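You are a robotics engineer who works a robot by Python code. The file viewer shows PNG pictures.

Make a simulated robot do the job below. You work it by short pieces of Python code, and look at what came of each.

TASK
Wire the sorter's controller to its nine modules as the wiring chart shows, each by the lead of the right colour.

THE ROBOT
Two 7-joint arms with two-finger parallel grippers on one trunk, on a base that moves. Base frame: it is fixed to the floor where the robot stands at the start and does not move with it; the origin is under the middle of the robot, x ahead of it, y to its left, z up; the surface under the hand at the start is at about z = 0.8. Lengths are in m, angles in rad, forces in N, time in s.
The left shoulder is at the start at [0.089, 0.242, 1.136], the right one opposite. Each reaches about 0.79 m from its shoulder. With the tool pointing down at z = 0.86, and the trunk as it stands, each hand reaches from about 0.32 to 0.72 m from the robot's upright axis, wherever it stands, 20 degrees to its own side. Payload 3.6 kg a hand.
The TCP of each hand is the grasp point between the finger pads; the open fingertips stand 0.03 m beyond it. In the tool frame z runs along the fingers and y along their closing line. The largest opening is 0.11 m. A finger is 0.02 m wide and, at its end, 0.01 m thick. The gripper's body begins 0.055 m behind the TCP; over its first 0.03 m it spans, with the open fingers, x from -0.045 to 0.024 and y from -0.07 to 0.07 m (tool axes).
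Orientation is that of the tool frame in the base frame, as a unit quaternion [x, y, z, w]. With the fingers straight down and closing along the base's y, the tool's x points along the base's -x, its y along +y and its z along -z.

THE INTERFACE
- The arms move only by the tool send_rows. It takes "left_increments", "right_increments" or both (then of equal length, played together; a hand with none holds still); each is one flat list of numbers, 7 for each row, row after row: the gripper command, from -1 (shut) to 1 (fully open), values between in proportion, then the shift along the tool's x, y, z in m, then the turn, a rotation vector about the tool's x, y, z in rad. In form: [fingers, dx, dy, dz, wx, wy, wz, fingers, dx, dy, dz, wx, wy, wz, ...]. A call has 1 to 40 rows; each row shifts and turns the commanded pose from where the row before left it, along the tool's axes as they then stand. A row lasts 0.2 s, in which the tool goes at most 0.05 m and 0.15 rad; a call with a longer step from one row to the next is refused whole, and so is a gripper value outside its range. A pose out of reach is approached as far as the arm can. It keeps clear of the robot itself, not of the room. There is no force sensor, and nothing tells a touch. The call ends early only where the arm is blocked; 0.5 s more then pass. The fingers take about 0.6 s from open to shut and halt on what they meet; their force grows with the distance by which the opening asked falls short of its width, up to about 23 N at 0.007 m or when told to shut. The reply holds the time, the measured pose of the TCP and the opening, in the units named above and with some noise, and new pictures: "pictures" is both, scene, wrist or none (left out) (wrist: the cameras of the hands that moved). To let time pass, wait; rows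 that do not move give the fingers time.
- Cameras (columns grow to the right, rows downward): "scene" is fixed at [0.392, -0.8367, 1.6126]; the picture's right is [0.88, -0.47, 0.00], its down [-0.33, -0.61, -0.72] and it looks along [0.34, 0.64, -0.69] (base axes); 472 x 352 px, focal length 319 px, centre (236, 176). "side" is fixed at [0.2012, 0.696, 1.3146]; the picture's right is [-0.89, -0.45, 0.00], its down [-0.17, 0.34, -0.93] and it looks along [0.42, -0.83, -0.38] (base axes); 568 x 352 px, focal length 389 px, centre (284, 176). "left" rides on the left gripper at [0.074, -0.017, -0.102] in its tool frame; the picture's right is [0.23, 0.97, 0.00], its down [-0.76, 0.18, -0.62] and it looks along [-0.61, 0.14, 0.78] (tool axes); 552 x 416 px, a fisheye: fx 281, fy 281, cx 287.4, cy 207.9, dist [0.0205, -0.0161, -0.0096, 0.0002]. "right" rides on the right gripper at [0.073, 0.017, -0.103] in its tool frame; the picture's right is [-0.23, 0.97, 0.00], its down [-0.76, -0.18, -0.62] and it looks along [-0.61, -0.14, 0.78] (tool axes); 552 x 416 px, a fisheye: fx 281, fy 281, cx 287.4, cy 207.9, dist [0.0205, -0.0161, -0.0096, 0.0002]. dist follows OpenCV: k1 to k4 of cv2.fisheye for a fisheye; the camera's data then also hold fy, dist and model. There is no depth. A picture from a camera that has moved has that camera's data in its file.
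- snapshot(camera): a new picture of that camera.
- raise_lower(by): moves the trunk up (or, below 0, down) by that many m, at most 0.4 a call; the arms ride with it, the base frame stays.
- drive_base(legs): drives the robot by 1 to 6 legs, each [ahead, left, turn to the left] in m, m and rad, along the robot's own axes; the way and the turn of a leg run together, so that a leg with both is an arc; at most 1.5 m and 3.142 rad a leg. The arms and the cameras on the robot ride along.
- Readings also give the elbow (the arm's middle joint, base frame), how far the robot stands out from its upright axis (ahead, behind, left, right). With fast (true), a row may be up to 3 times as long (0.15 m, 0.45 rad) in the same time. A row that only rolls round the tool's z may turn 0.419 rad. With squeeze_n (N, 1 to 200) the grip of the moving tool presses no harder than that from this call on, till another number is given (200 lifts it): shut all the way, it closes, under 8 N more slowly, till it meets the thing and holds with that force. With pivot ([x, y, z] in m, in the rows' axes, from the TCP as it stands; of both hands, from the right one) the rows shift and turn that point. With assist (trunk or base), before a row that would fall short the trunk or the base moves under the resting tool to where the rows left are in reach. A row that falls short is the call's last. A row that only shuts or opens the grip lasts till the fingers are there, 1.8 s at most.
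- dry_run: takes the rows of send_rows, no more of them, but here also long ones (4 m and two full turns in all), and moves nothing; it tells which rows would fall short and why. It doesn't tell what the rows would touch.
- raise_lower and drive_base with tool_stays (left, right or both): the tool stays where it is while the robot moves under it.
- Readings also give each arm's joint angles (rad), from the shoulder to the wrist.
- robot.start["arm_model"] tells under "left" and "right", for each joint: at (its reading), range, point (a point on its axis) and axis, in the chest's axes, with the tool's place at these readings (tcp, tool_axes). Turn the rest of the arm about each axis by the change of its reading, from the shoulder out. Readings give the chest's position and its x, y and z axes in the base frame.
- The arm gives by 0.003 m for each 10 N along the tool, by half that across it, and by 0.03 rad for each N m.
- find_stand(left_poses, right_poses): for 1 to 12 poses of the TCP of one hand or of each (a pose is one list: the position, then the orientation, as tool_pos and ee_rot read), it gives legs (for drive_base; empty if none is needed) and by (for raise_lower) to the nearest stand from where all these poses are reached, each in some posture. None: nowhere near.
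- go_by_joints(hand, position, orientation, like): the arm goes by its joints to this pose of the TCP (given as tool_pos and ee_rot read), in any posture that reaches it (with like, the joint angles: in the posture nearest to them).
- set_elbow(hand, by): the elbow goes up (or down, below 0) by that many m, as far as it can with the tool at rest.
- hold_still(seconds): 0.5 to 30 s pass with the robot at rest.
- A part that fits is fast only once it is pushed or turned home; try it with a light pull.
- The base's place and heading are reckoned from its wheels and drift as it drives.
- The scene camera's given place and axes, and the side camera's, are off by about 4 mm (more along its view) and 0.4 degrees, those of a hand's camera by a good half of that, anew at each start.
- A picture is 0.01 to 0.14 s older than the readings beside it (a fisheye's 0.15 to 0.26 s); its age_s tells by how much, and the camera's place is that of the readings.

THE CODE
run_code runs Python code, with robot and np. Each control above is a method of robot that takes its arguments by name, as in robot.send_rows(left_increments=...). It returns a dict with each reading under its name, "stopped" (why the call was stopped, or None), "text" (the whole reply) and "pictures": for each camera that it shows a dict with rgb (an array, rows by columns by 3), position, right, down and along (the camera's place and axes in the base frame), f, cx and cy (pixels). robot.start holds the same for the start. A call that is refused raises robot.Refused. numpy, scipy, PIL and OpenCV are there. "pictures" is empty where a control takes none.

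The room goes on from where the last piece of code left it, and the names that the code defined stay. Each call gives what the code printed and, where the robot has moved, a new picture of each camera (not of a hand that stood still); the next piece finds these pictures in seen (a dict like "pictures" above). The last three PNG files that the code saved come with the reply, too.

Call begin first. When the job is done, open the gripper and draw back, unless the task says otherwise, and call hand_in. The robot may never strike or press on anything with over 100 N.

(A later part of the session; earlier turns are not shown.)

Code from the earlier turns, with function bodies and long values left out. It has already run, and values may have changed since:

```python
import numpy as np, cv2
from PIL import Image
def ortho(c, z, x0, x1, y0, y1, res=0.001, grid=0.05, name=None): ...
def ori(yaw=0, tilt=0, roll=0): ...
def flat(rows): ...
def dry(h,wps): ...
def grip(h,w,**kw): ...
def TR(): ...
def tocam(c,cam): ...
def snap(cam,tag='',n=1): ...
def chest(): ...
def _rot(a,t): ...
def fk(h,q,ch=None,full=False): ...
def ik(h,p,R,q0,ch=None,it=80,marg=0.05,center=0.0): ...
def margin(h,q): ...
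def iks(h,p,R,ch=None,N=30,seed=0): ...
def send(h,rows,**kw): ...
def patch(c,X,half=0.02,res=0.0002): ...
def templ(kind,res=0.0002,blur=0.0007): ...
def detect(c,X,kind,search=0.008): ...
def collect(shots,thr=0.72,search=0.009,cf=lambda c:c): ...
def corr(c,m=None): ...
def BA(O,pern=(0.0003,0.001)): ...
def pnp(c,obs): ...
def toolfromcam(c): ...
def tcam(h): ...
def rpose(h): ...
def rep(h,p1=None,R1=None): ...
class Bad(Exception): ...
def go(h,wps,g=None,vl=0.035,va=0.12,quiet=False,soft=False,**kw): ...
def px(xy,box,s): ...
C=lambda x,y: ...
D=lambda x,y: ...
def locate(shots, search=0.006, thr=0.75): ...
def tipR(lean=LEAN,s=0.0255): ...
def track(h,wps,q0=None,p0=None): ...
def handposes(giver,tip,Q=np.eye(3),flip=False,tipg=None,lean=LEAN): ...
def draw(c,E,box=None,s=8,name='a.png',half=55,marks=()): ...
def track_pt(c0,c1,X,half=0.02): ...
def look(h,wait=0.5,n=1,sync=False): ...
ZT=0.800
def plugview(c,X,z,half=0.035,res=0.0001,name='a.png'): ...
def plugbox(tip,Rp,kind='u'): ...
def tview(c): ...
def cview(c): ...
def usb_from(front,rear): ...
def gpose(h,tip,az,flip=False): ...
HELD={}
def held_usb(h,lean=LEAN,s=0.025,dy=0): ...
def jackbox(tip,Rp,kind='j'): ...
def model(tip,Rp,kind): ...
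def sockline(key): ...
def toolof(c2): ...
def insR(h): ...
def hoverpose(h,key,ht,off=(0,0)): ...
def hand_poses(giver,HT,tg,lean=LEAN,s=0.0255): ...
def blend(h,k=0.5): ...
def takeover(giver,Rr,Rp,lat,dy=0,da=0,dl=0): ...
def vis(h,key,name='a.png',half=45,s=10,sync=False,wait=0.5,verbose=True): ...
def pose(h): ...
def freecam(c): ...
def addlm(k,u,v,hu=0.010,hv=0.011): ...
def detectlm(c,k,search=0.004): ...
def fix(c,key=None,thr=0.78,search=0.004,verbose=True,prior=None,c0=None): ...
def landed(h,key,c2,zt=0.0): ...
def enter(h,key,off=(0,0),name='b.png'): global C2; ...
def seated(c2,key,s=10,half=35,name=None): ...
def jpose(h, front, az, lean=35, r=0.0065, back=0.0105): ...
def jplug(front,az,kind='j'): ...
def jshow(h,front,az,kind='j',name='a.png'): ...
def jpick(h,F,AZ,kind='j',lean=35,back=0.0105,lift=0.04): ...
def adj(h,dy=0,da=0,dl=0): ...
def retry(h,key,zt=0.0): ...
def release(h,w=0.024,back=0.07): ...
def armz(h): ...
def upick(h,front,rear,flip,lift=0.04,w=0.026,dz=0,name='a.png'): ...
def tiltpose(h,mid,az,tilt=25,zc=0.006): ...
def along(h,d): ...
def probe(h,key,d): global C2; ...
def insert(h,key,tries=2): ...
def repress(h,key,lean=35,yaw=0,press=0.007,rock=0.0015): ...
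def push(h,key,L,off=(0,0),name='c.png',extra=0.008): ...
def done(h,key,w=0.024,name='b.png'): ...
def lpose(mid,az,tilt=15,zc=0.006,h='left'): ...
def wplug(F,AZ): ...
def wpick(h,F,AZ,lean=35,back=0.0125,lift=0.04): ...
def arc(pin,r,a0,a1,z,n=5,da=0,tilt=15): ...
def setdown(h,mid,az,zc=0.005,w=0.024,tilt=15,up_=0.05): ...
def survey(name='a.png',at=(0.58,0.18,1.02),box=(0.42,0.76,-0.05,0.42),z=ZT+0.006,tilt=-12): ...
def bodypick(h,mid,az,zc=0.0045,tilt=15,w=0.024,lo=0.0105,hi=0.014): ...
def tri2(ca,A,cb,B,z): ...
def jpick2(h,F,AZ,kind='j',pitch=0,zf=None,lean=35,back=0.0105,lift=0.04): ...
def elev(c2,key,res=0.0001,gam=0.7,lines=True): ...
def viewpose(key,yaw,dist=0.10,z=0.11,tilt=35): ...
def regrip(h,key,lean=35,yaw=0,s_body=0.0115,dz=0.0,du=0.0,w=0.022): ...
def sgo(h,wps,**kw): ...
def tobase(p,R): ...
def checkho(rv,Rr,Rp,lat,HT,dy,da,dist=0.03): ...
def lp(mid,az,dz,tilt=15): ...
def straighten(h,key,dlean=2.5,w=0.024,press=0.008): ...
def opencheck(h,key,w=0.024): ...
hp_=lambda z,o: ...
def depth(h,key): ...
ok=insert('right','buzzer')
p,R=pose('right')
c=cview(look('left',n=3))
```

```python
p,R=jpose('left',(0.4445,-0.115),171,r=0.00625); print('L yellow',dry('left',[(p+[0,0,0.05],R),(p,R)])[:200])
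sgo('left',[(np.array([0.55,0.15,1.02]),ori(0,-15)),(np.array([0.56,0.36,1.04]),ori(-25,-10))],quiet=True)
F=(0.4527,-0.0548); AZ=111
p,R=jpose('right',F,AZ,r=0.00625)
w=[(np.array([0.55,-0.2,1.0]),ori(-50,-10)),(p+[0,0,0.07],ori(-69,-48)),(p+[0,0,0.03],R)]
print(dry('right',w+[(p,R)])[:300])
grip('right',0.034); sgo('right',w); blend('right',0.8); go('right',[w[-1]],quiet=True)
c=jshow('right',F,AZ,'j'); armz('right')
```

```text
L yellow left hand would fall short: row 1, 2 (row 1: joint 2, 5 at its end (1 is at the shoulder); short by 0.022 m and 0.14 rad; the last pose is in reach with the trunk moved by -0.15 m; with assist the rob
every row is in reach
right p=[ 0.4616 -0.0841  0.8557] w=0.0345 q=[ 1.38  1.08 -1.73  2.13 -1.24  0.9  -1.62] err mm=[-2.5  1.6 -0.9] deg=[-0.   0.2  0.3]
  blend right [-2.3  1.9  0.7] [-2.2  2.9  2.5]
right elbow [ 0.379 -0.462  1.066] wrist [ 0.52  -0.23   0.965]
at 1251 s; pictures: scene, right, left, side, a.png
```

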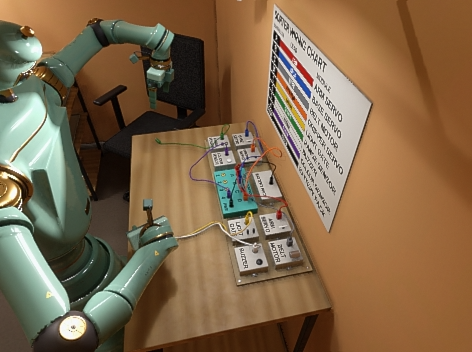

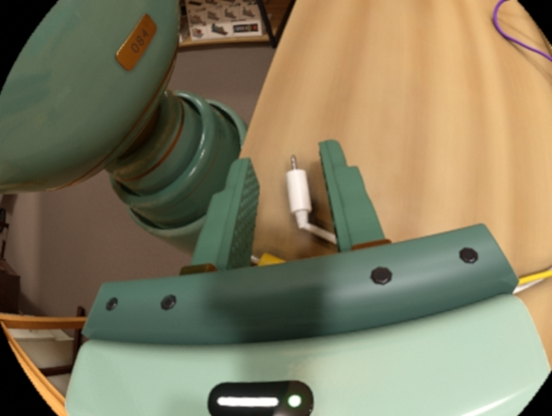

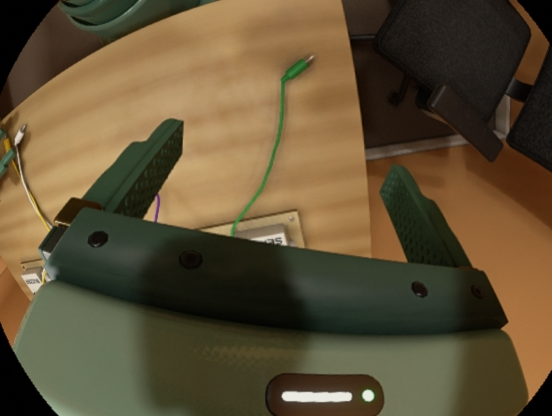

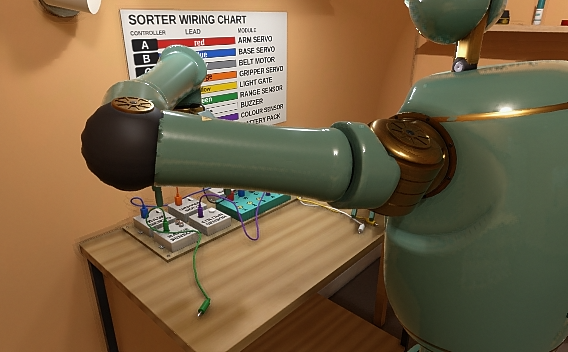

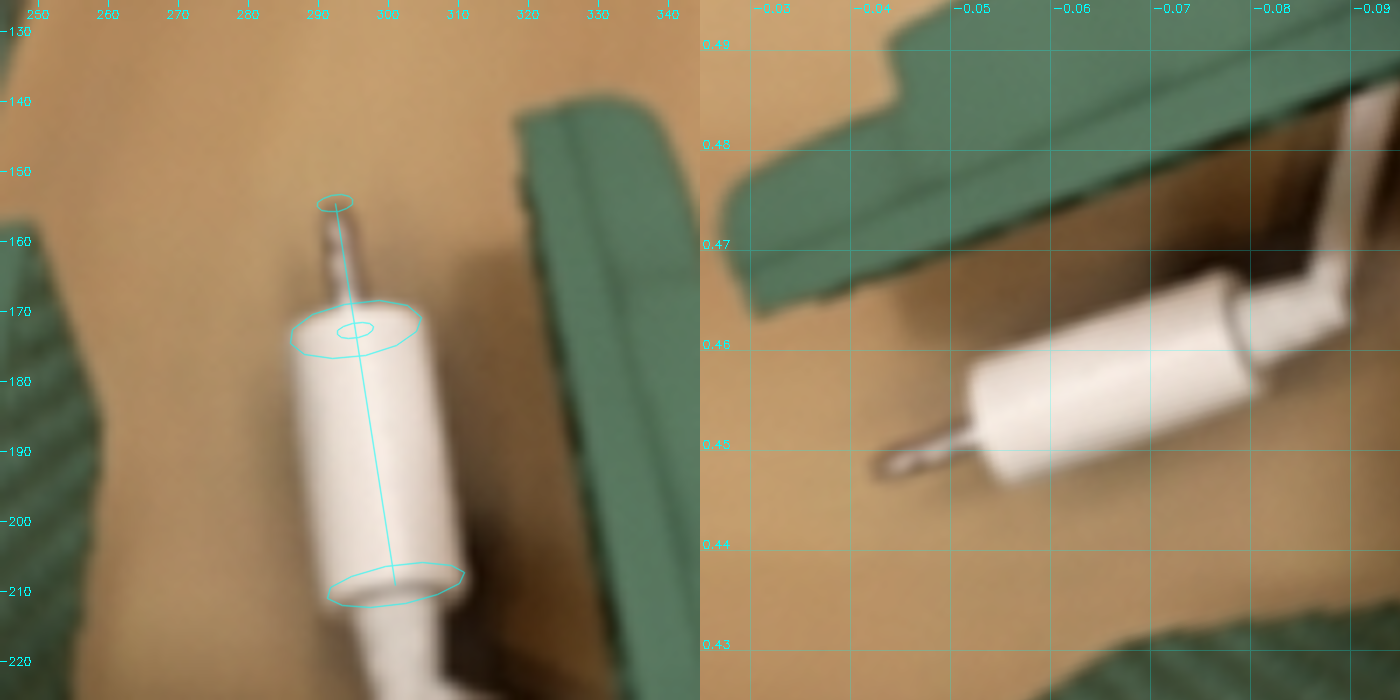

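```python
import inspect
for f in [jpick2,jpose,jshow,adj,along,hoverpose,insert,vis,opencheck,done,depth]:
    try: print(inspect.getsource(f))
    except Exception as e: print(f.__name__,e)
print(pose('right'))
```

```text
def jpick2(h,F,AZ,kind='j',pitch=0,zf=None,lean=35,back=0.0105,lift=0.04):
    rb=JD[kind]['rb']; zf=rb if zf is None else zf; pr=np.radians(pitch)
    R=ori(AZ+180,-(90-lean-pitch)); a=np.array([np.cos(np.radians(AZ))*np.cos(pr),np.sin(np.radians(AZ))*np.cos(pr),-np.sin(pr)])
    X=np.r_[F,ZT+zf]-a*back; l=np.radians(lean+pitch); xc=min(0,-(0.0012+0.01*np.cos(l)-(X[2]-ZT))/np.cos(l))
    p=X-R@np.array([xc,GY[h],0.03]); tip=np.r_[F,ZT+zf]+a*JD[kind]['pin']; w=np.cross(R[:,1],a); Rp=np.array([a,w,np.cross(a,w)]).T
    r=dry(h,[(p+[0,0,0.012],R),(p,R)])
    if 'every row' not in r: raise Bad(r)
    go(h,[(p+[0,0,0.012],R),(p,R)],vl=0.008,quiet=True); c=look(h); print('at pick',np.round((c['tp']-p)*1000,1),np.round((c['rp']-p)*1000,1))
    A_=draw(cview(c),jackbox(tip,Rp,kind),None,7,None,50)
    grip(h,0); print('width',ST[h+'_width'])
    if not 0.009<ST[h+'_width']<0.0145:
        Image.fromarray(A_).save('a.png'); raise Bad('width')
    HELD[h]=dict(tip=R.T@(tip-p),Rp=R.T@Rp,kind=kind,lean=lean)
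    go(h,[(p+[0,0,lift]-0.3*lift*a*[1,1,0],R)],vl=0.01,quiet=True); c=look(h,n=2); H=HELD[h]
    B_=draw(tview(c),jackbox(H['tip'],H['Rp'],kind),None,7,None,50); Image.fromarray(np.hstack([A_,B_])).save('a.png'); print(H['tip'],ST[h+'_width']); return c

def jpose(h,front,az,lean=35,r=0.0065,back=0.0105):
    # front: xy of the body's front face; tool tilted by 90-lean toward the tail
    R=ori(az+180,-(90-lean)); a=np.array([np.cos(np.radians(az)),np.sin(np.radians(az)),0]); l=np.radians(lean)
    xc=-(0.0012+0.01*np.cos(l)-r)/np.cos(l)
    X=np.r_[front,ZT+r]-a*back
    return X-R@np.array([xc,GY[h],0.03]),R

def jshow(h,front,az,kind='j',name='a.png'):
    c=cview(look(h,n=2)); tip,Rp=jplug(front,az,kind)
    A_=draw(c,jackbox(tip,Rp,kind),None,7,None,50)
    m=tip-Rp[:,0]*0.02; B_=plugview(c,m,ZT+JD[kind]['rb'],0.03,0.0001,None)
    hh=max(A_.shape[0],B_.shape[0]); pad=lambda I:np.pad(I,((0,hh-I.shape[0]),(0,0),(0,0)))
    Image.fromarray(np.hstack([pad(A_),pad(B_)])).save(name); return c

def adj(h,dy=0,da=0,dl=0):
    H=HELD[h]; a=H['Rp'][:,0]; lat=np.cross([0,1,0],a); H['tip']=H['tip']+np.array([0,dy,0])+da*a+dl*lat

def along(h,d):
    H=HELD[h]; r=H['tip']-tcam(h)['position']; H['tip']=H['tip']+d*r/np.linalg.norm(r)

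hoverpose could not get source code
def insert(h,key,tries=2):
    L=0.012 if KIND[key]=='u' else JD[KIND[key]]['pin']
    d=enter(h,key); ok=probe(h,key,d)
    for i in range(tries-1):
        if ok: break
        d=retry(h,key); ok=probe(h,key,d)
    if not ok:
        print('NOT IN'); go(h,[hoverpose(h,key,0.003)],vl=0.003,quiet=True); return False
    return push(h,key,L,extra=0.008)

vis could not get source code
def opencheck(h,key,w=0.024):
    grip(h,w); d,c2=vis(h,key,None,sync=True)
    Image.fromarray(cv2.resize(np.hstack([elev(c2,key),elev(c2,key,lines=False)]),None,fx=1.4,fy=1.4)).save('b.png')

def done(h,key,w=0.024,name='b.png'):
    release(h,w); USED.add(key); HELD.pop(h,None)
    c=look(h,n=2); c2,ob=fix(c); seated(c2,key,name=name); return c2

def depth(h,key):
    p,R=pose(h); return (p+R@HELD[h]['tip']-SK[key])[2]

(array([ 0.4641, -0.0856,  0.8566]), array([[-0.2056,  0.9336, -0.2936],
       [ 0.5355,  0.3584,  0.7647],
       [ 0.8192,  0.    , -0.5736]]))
at 1251 s; pictures: none, as the robot has not moved
```

```python
grip('right',0.025); c=jpick2('right',(0.4527,-0.0548),111,'j',back=0.0115,lift=0.03)
```

```text
at pick [ 0.1 -0.6 -0.6] [-0.1 -0.1 -1.5]
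width 0.0115
[0.0105 0.0004 0.0505] 0.0115
at 1256 s; pictures: scene, right, side, a.png
```

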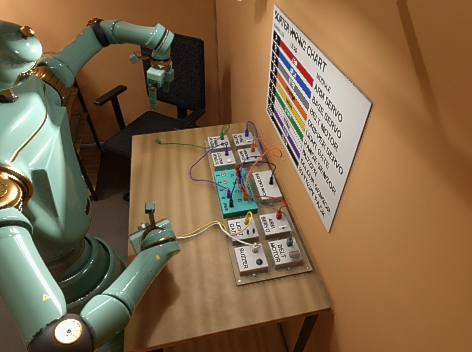

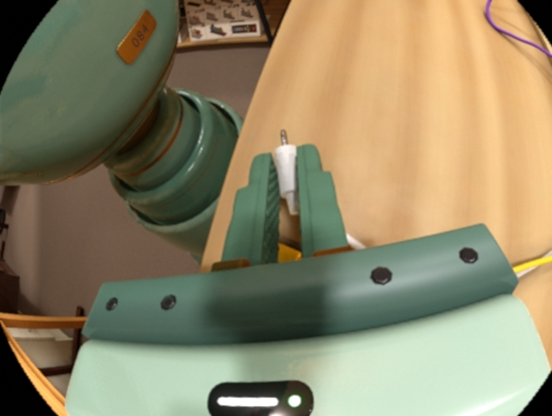

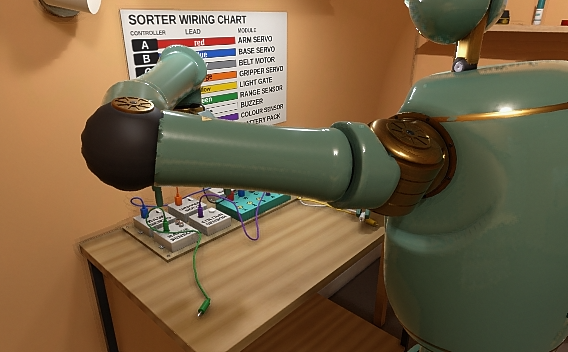

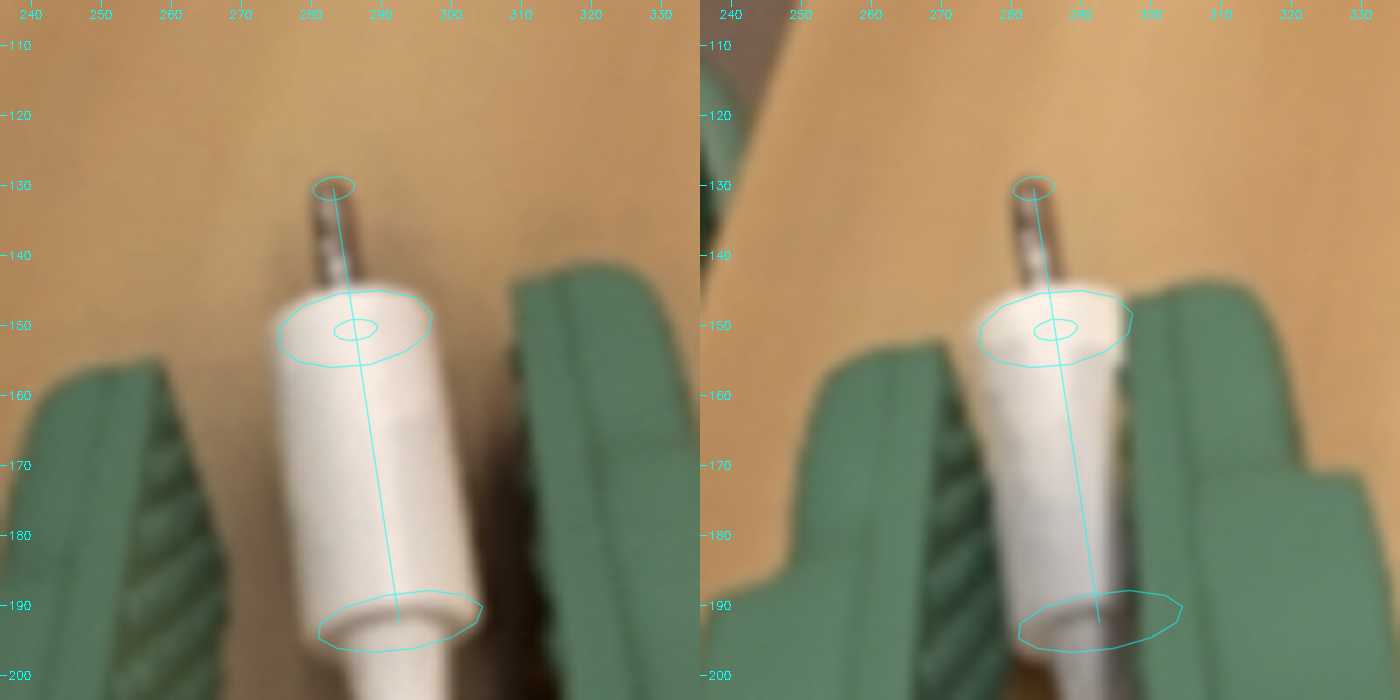

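```python
adj('right',-0.0002,0); along('right',-0.001); HELD['right']['lean']=37
p,R=pose('right'); 
hp=hoverpose('right','3',0.06,(-0.05,0)); print(hp)
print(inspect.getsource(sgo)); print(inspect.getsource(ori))
wps=[(np.array([0.50,-0.13,0.90]),ori(-60,-35)),(np.array([0.54,-0.15,0.94]),ori(-30,0))]
print(dry('right',wps+[(np.array([0.60,-0.10,0.95]),ori(0,25)),hp]))
sgo('right',wps,vl=0.015)
c=look('right')
```

```text
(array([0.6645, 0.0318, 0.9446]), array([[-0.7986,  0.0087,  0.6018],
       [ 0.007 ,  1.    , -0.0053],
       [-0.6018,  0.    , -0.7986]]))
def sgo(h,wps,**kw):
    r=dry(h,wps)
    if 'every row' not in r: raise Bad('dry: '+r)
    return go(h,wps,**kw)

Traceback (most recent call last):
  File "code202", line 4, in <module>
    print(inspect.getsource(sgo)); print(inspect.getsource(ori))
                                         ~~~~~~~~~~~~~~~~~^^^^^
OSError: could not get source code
at 1256 s; pictures: none, as the robot has not moved
```

```python
wps=[(np.array([0.50,-0.13,0.90]),ori(-60,-35)),(np.array([0.54,-0.15,0.94]),ori(-30,0))]
print(dry('right',wps+[(np.array([0.60,-0.10,0.95]),ori(0,25)),hp]))
sgo('right',wps,vl=0.015)
c=look('right')
```

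```text
every row is in reach
right p=[ 0.5416 -0.1522  0.9397] w=0.0115 q=[ 2.03  0.84 -1.91  2.2  -1.98  1.62 -1.78] err mm=[ 1.6 -2.2 -0.3] deg=[ 0.3  0.3 -0.4]
at 1259 s; pictures: scene, right, side
```

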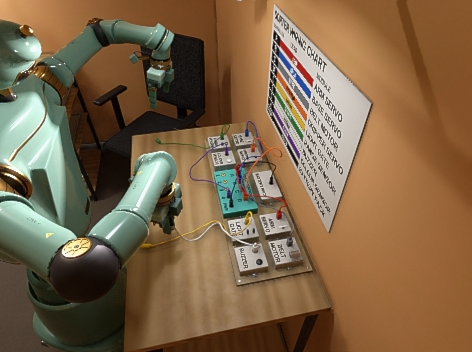

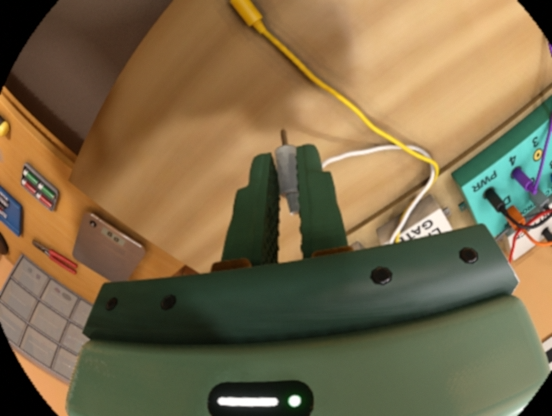

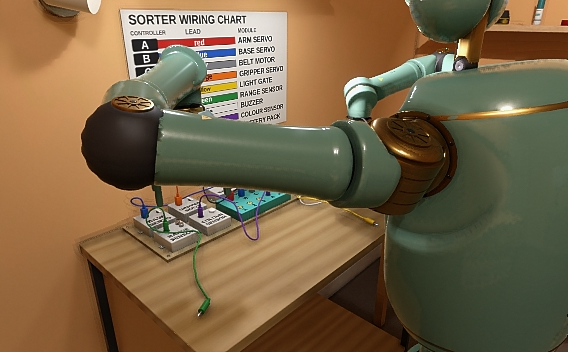

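```python
sgo('right',[(np.array([0.58,-0.16,0.97]),ori(-10,22))],vl=0.015)
c=look('right',n=2); im=c['rgb']; Image.fromarray(cv2.resize(im[0:260,150:552],None,fx=3.4,fy=3.4,interpolation=cv2.INTER_CUBIC)).save('a.png')
s=robot.snapshot(camera='scene')['pictures']['scene']['rgb']; Image.fromarray(cv2.resize(s[130:300,120:320],None,fx=5,fy=5,interpolation=cv2.INTER_CUBIC)).save('b.png')
```

```text
right p=[ 0.5812 -0.1608  0.9681] w=0.0115 q=[ 2.18  0.84 -2.    2.32 -2.31  1.58 -1.93] err mm=[ 1.2 -0.8 -1.9] deg=[ 0.1 -0.  -0.2]
at 1264 s; pictures: scene, right, side, a.png, b.png
```

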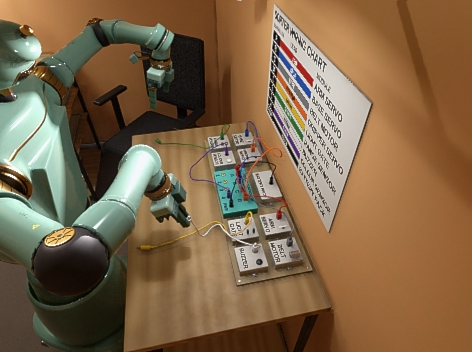

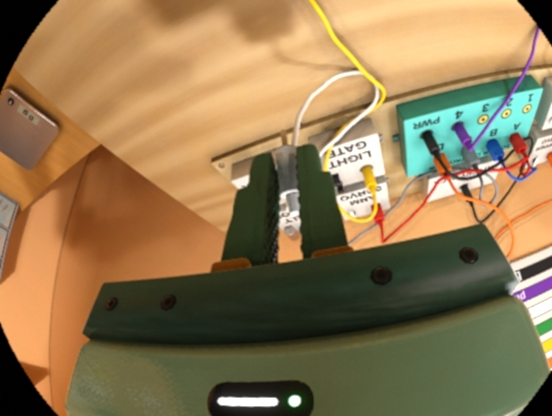

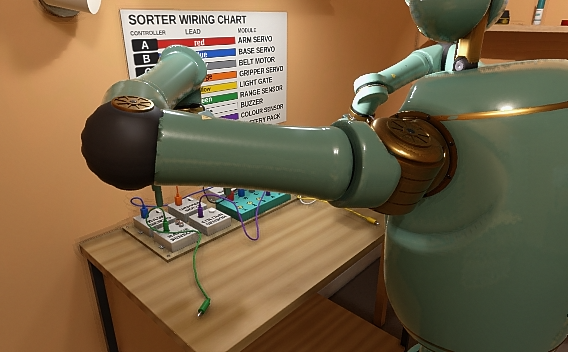

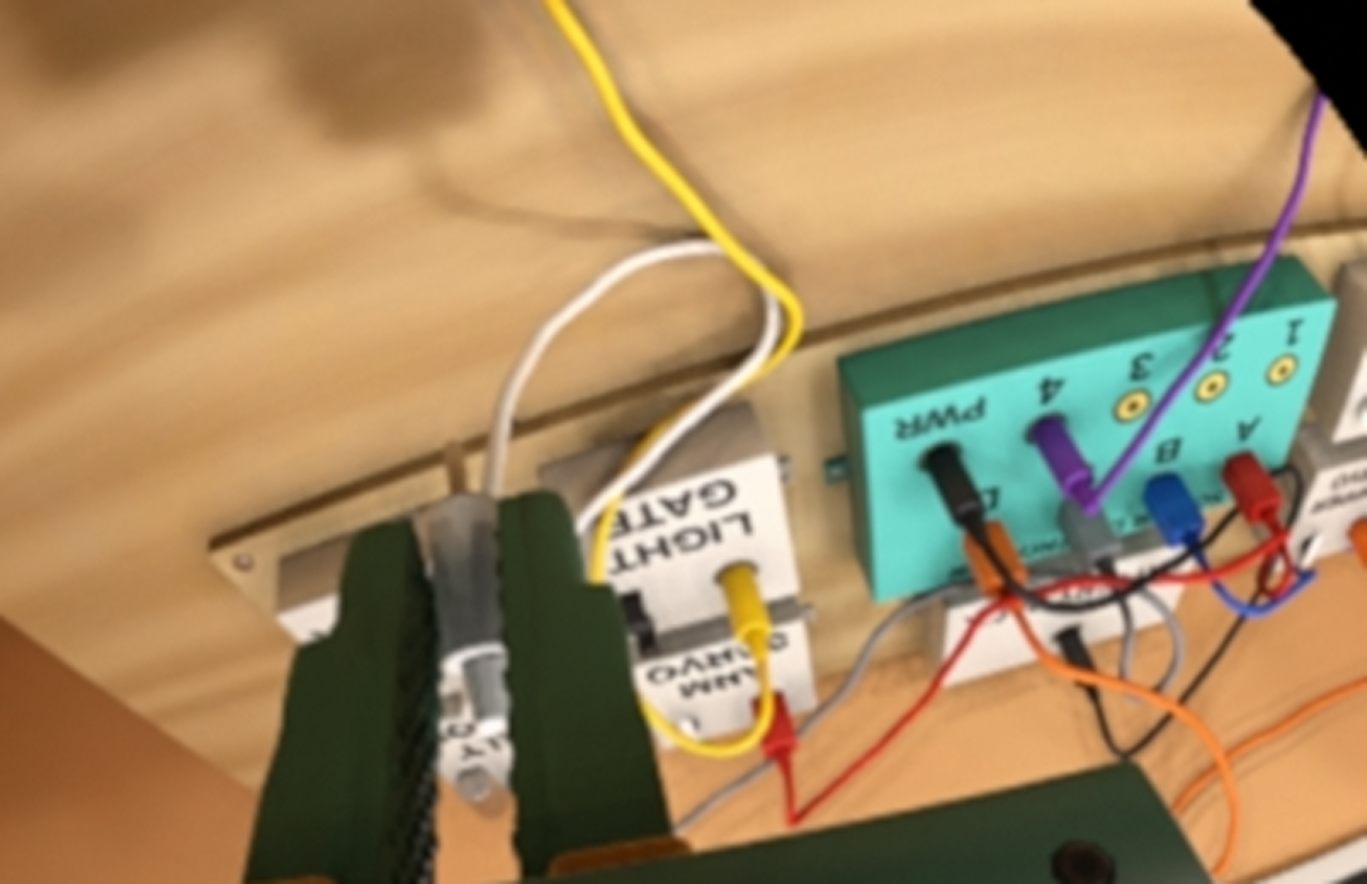

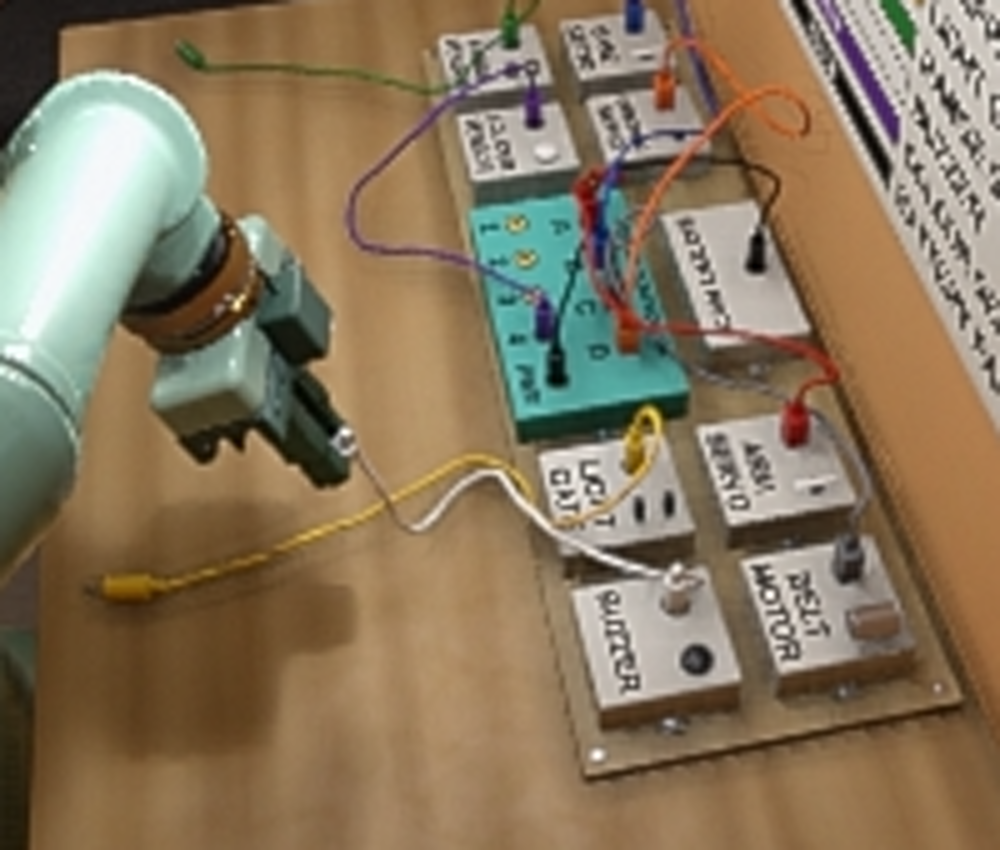

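```python
sgo('right',[hoverpose('right','3',0.07,(-0.09,-0.08)),hoverpose('right','3',0.04,(-0.08,0.0))],vl=0.012)
c=look('right',n=2); im=c['rgb']; Image.fromarray(cv2.resize(im[40:290,100:500],None,fx=3.4,fy=3.4,interpolation=cv2.INTER_CUBIC)).save('a.png')
s=robot.snapshot(camera='scene')['pictures']['scene']['rgb']; Image.fromarray(cv2.resize(s[130:300,120:320],None,fx=5,fy=5,interpolation=cv2.INTER_CUBIC)).save('b.png')
```

```text
right p=[0.6345 0.031  0.9246] w=0.0115 q=[ 1.98  0.18 -1.98  1.96 -2.64  1.58 -1.66] err mm=[ 0.  -0.8 -0. ] deg=[ 0.5 -0.1 -0.3]
at 1269 s; pictures: scene, right, side, a.png, b.png
```

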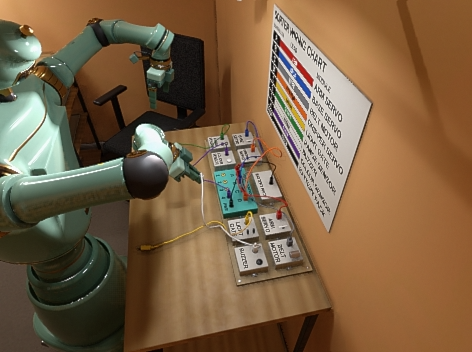

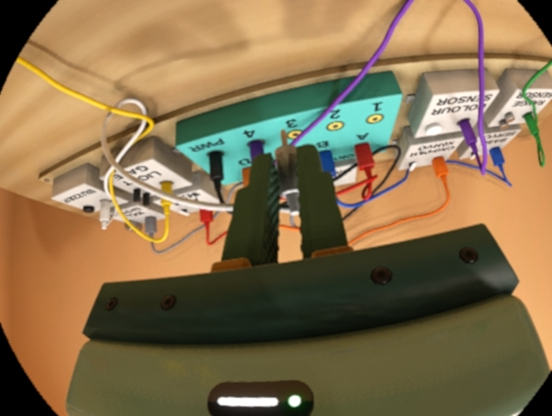

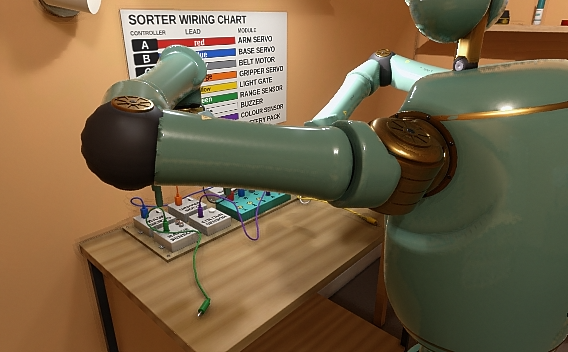

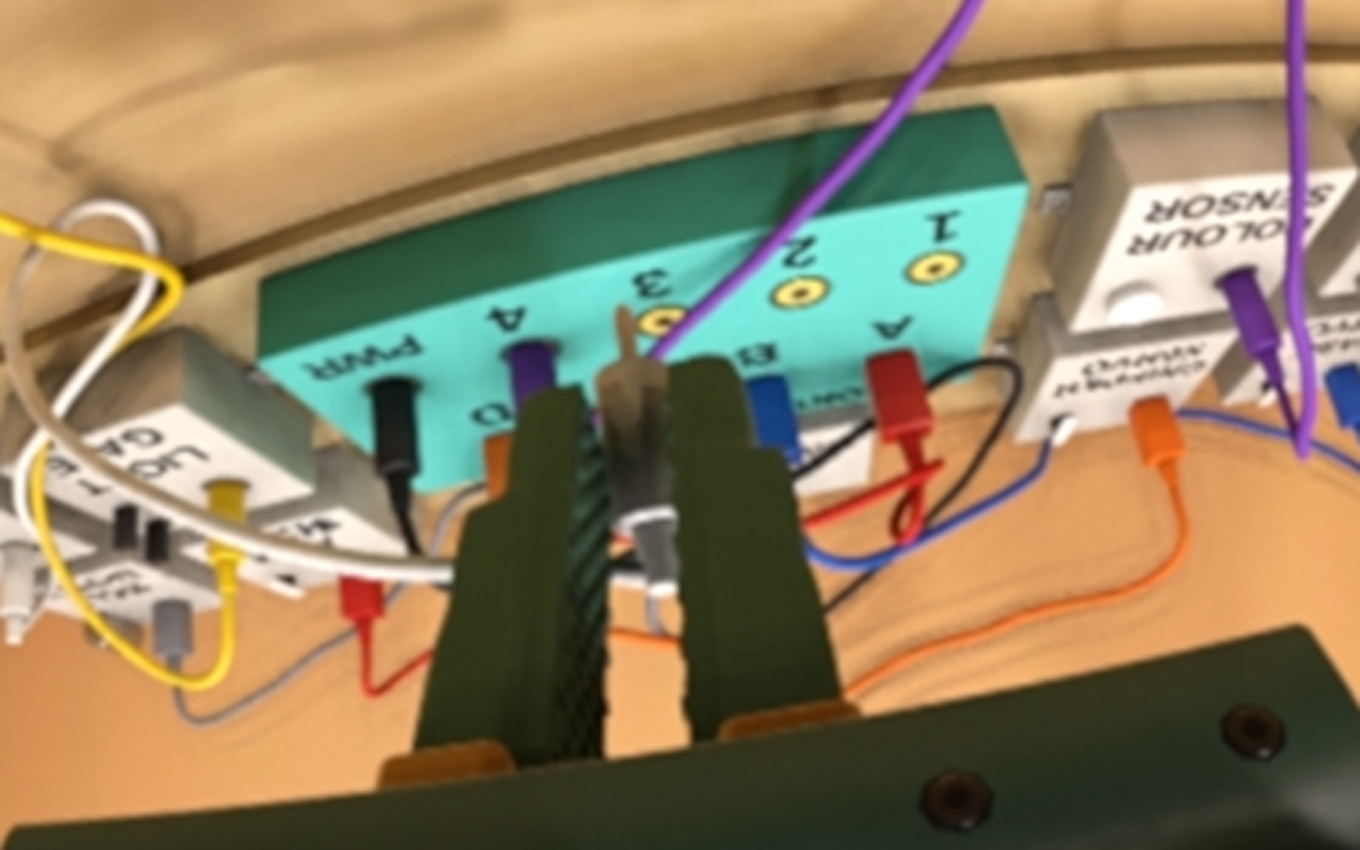

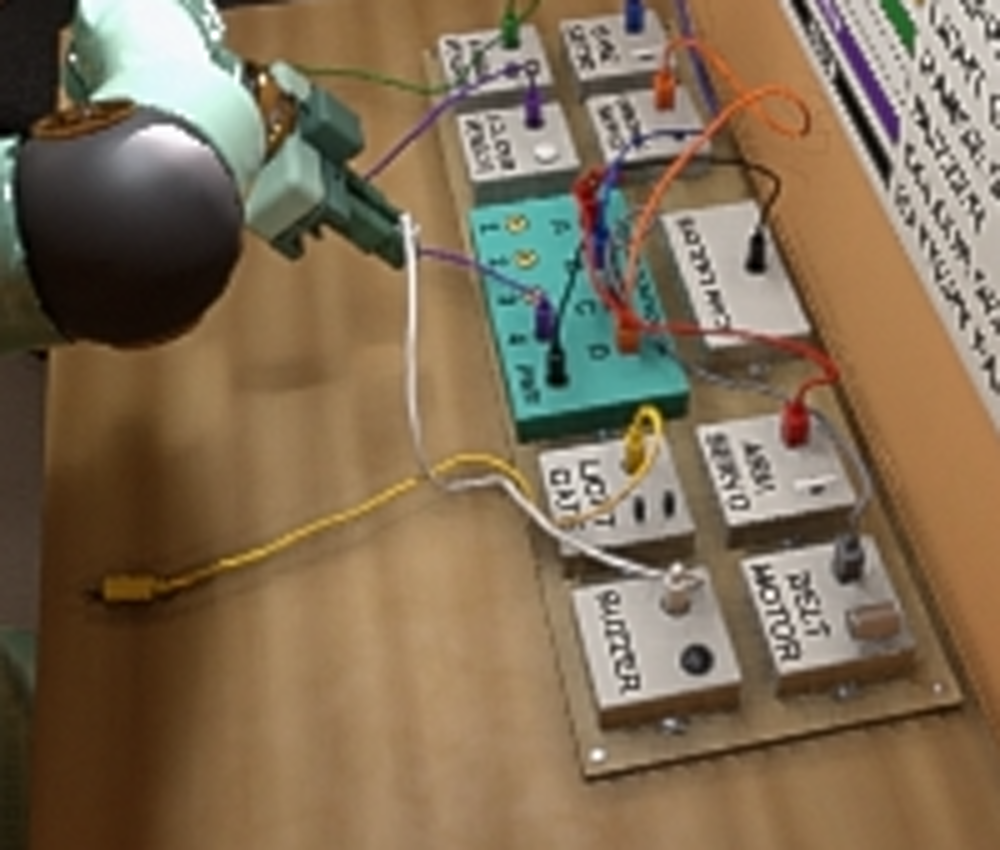

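```python
sgo('right',[hoverpose('right','3',0.008,(-0.05,0.0))],vl=0.01)
d,c2=vis('right','3',half=90,s=6,sync=True); print(d)
p,R=pose('right'); print(depth('right','3'))
```

```text
right p=[0.6653 0.0304 0.8916] w=0.0115 q=[ 1.9   0.17 -2.02  1.82 -2.66  1.48 -1.68] err mm=[ 0.8 -1.4 -1. ] deg=[ 0.5 -0.1 -0.3]
  pnp n=5 rms 0.05 rot [-0. -2.  9.] | tip [-47.2  -0.6   7.9] cmd [-50.   0.   8.] read [-48.4  -1.1   7.5] w 0.0115
[-0.0472 -0.0006  0.0079]
0.007921981621057506
at 1271 s; pictures: scene, right, side, a.png
```

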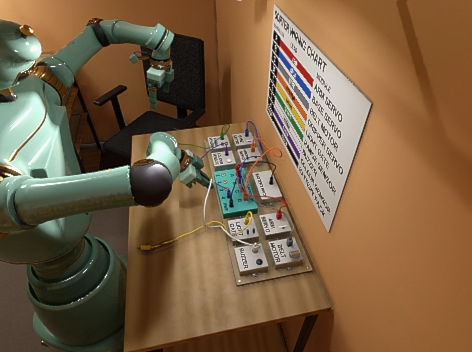

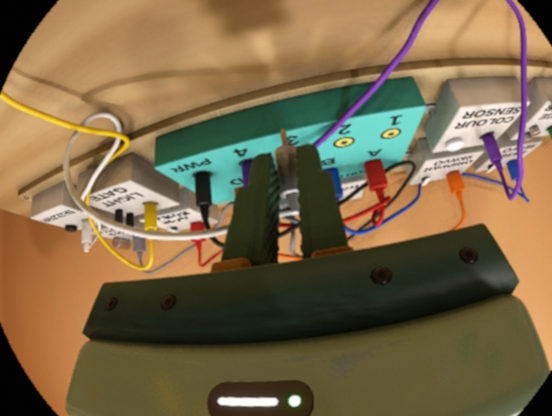

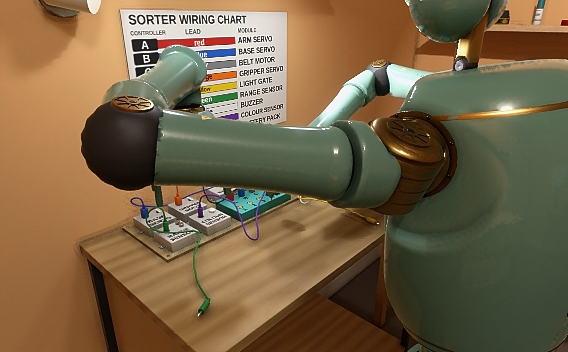

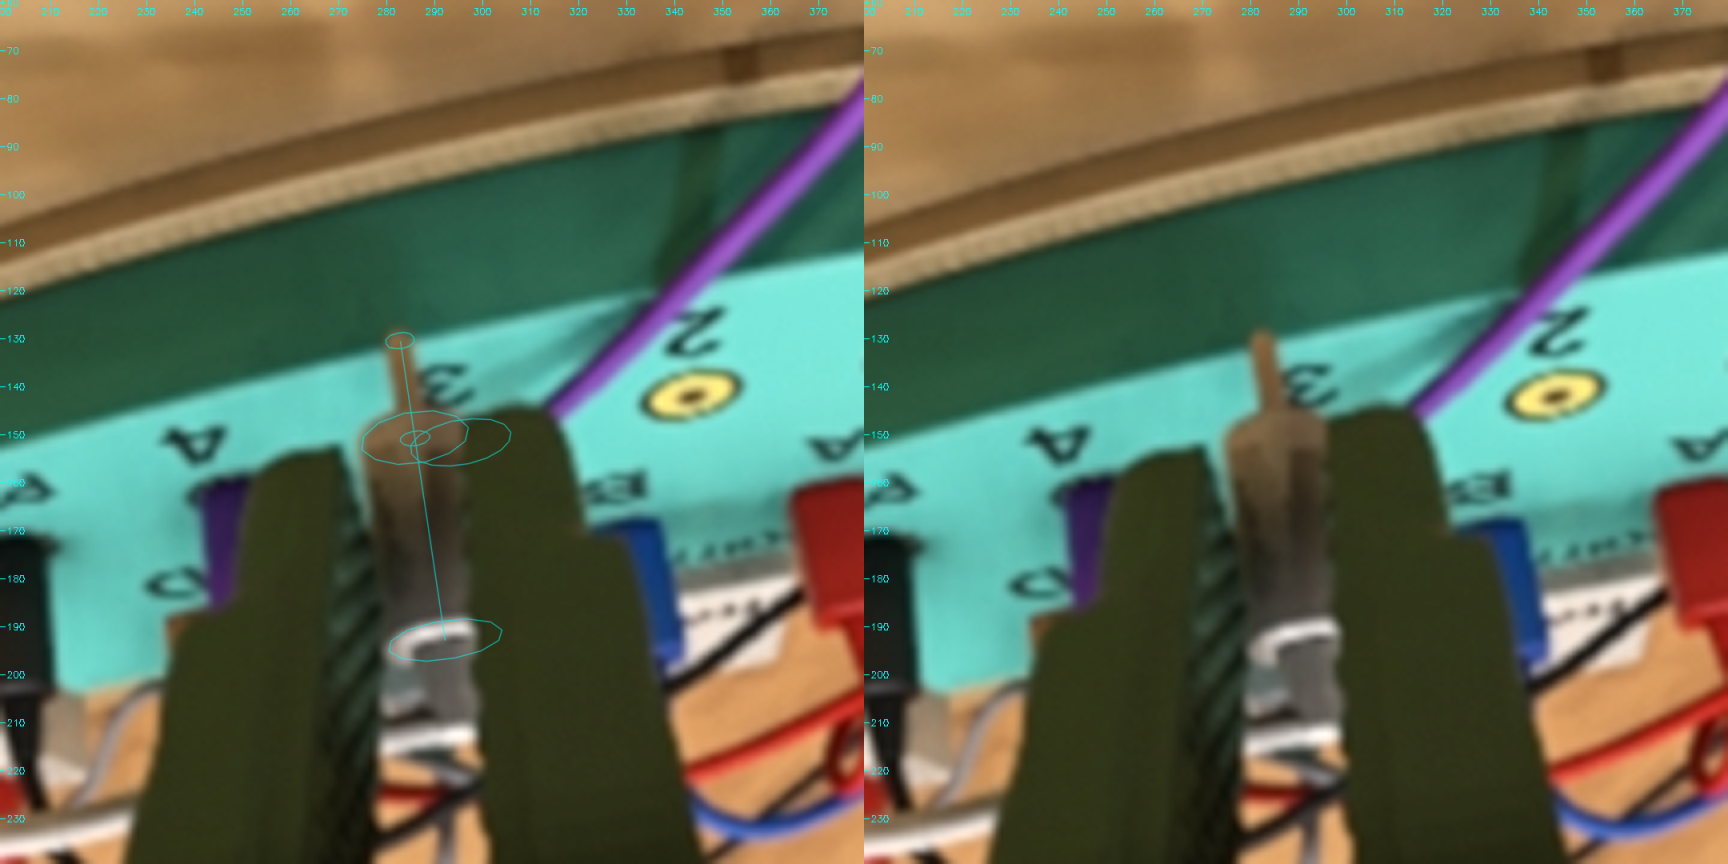

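```python
sgo('right',[hoverpose('right','3',0.0045,(-0.03,0.0)),hoverpose('right','3',0.0045,(0.008,0.0)),hoverpose('right','3',0.004,(0.0,0.0))],vl=0.005)
d,c2=vis('right','3',half=70,s=7,sync=True); print(d)
```

```text
right p=[0.7111 0.0317 0.8871] w=0.0115 q=[ 1.86  0.15 -2.    1.63 -2.59  1.38 -1.79] err mm=[-3.4 -0.1 -1.5] deg=[ 0.   0.1 -0.1]
  pnp n=9 rms 0.08 rot [-1. -5.  1.] | tip [-0.2  0.4  2.5] cmd [0. 0. 4.] read [-3.  -0.4  1.1] w 0.0115
[-0.0002  0.0004  0.0025]
at 1275 s; pictures: scene, right, side, a.png
```

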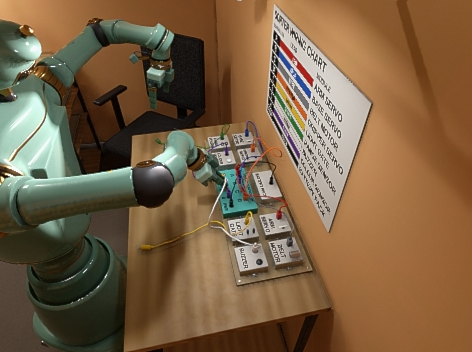

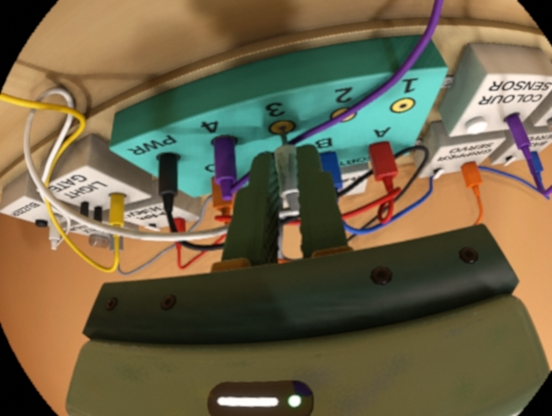

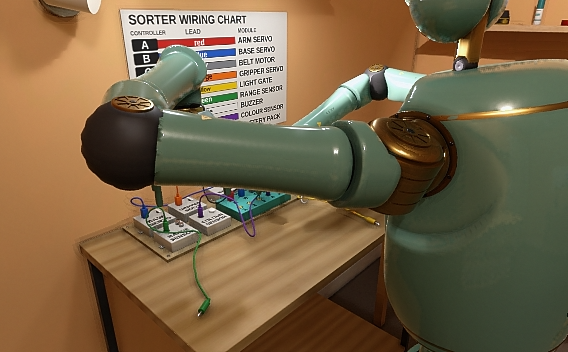

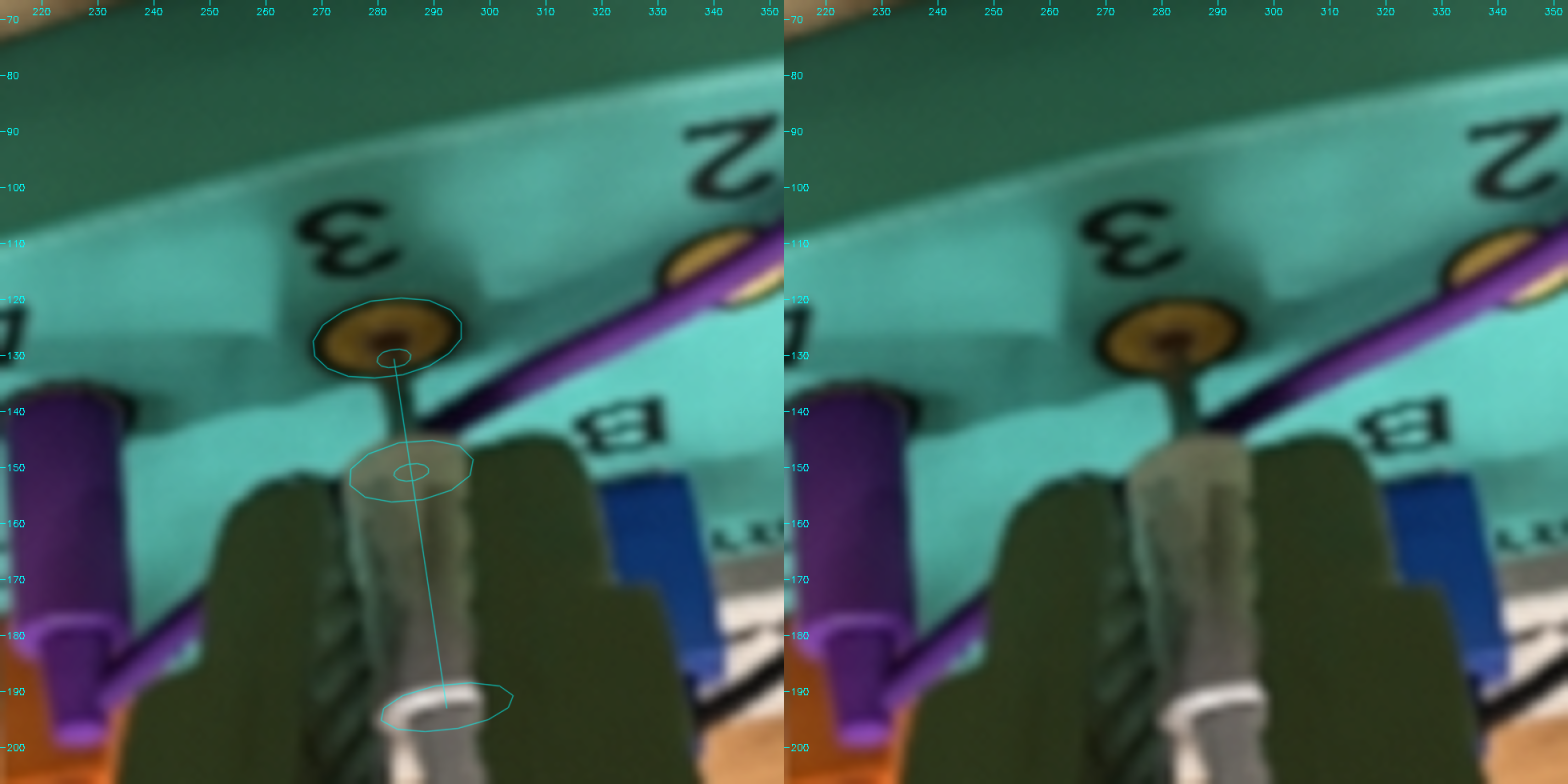

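```python
ok=insert('right','3'); print(ok,depth('right','3'))
d,c2=vis('right','3',half=60,s=8,sync=True)
```

```text
pnp n=9 rms 0.05 rot [ 1.  3. -2.] | tip [ 0.1 -0.5  3.9] cmd [0. 0. 4.] read [-1.3  0.3  3.9] w 0.0115
  pnp n=10 rms 0.06 rot [ 1.  4. -2.] | tip [-0.1 -0.   3.1] cmd [0. 0. 3.] read [-1.3  0.4  2.8] w 0.0115
  pnp n=6 rms 0.05 rot [-2. -3.  2.] | tip [ 0.8  0.  -3.1] cmd [ 0.   0.  -4.5] read [ 0.5  0.5 -3.7] w 0.0115
  pnp n=9 rms 0.05 rot [-5. -2.  3.] | tip [ 0.8 -0.  -6.7] cmd [ 0.  0. -9.] read [-0.9  0.9 -6.3] w 0.0115
  pnp n=8 rms 0.07 rot [-11.  -2.   4.] | tip [ 0.9  0.  -8.9] cmd [  0.6  -0.  -14.5] read [ 0.4 -0.6 -9.6] w 0.0115
  pnp n=8 rms 0.08 rot [-13.  -5.   3.] | tip [  0.9   0.  -10.7] cmd [  0.6   0.  -18.5] read [ -0.3  -0.5 -11.1] w 0.0115
STUCK
  pnp n=9 rms 0.05 rot [-1. -5.  1.] | tip [  0.9   0.  -10.7] cmd [  0.6   0.  -10.7] read [ -0.8  -0.3 -10.2] w 0.0115
False -0.010712081247923333
  pnp n=10 rms 0.05 rot [-0. -5.  1.] | tip [  0.9   0.  -10.7] cmd [  0.6   0.  -10.7] read [ -0.8  -0.3 -10.2] w 0.0115
at 1287 s; pictures: scene, right, side, b.png, c.png, a.png
```

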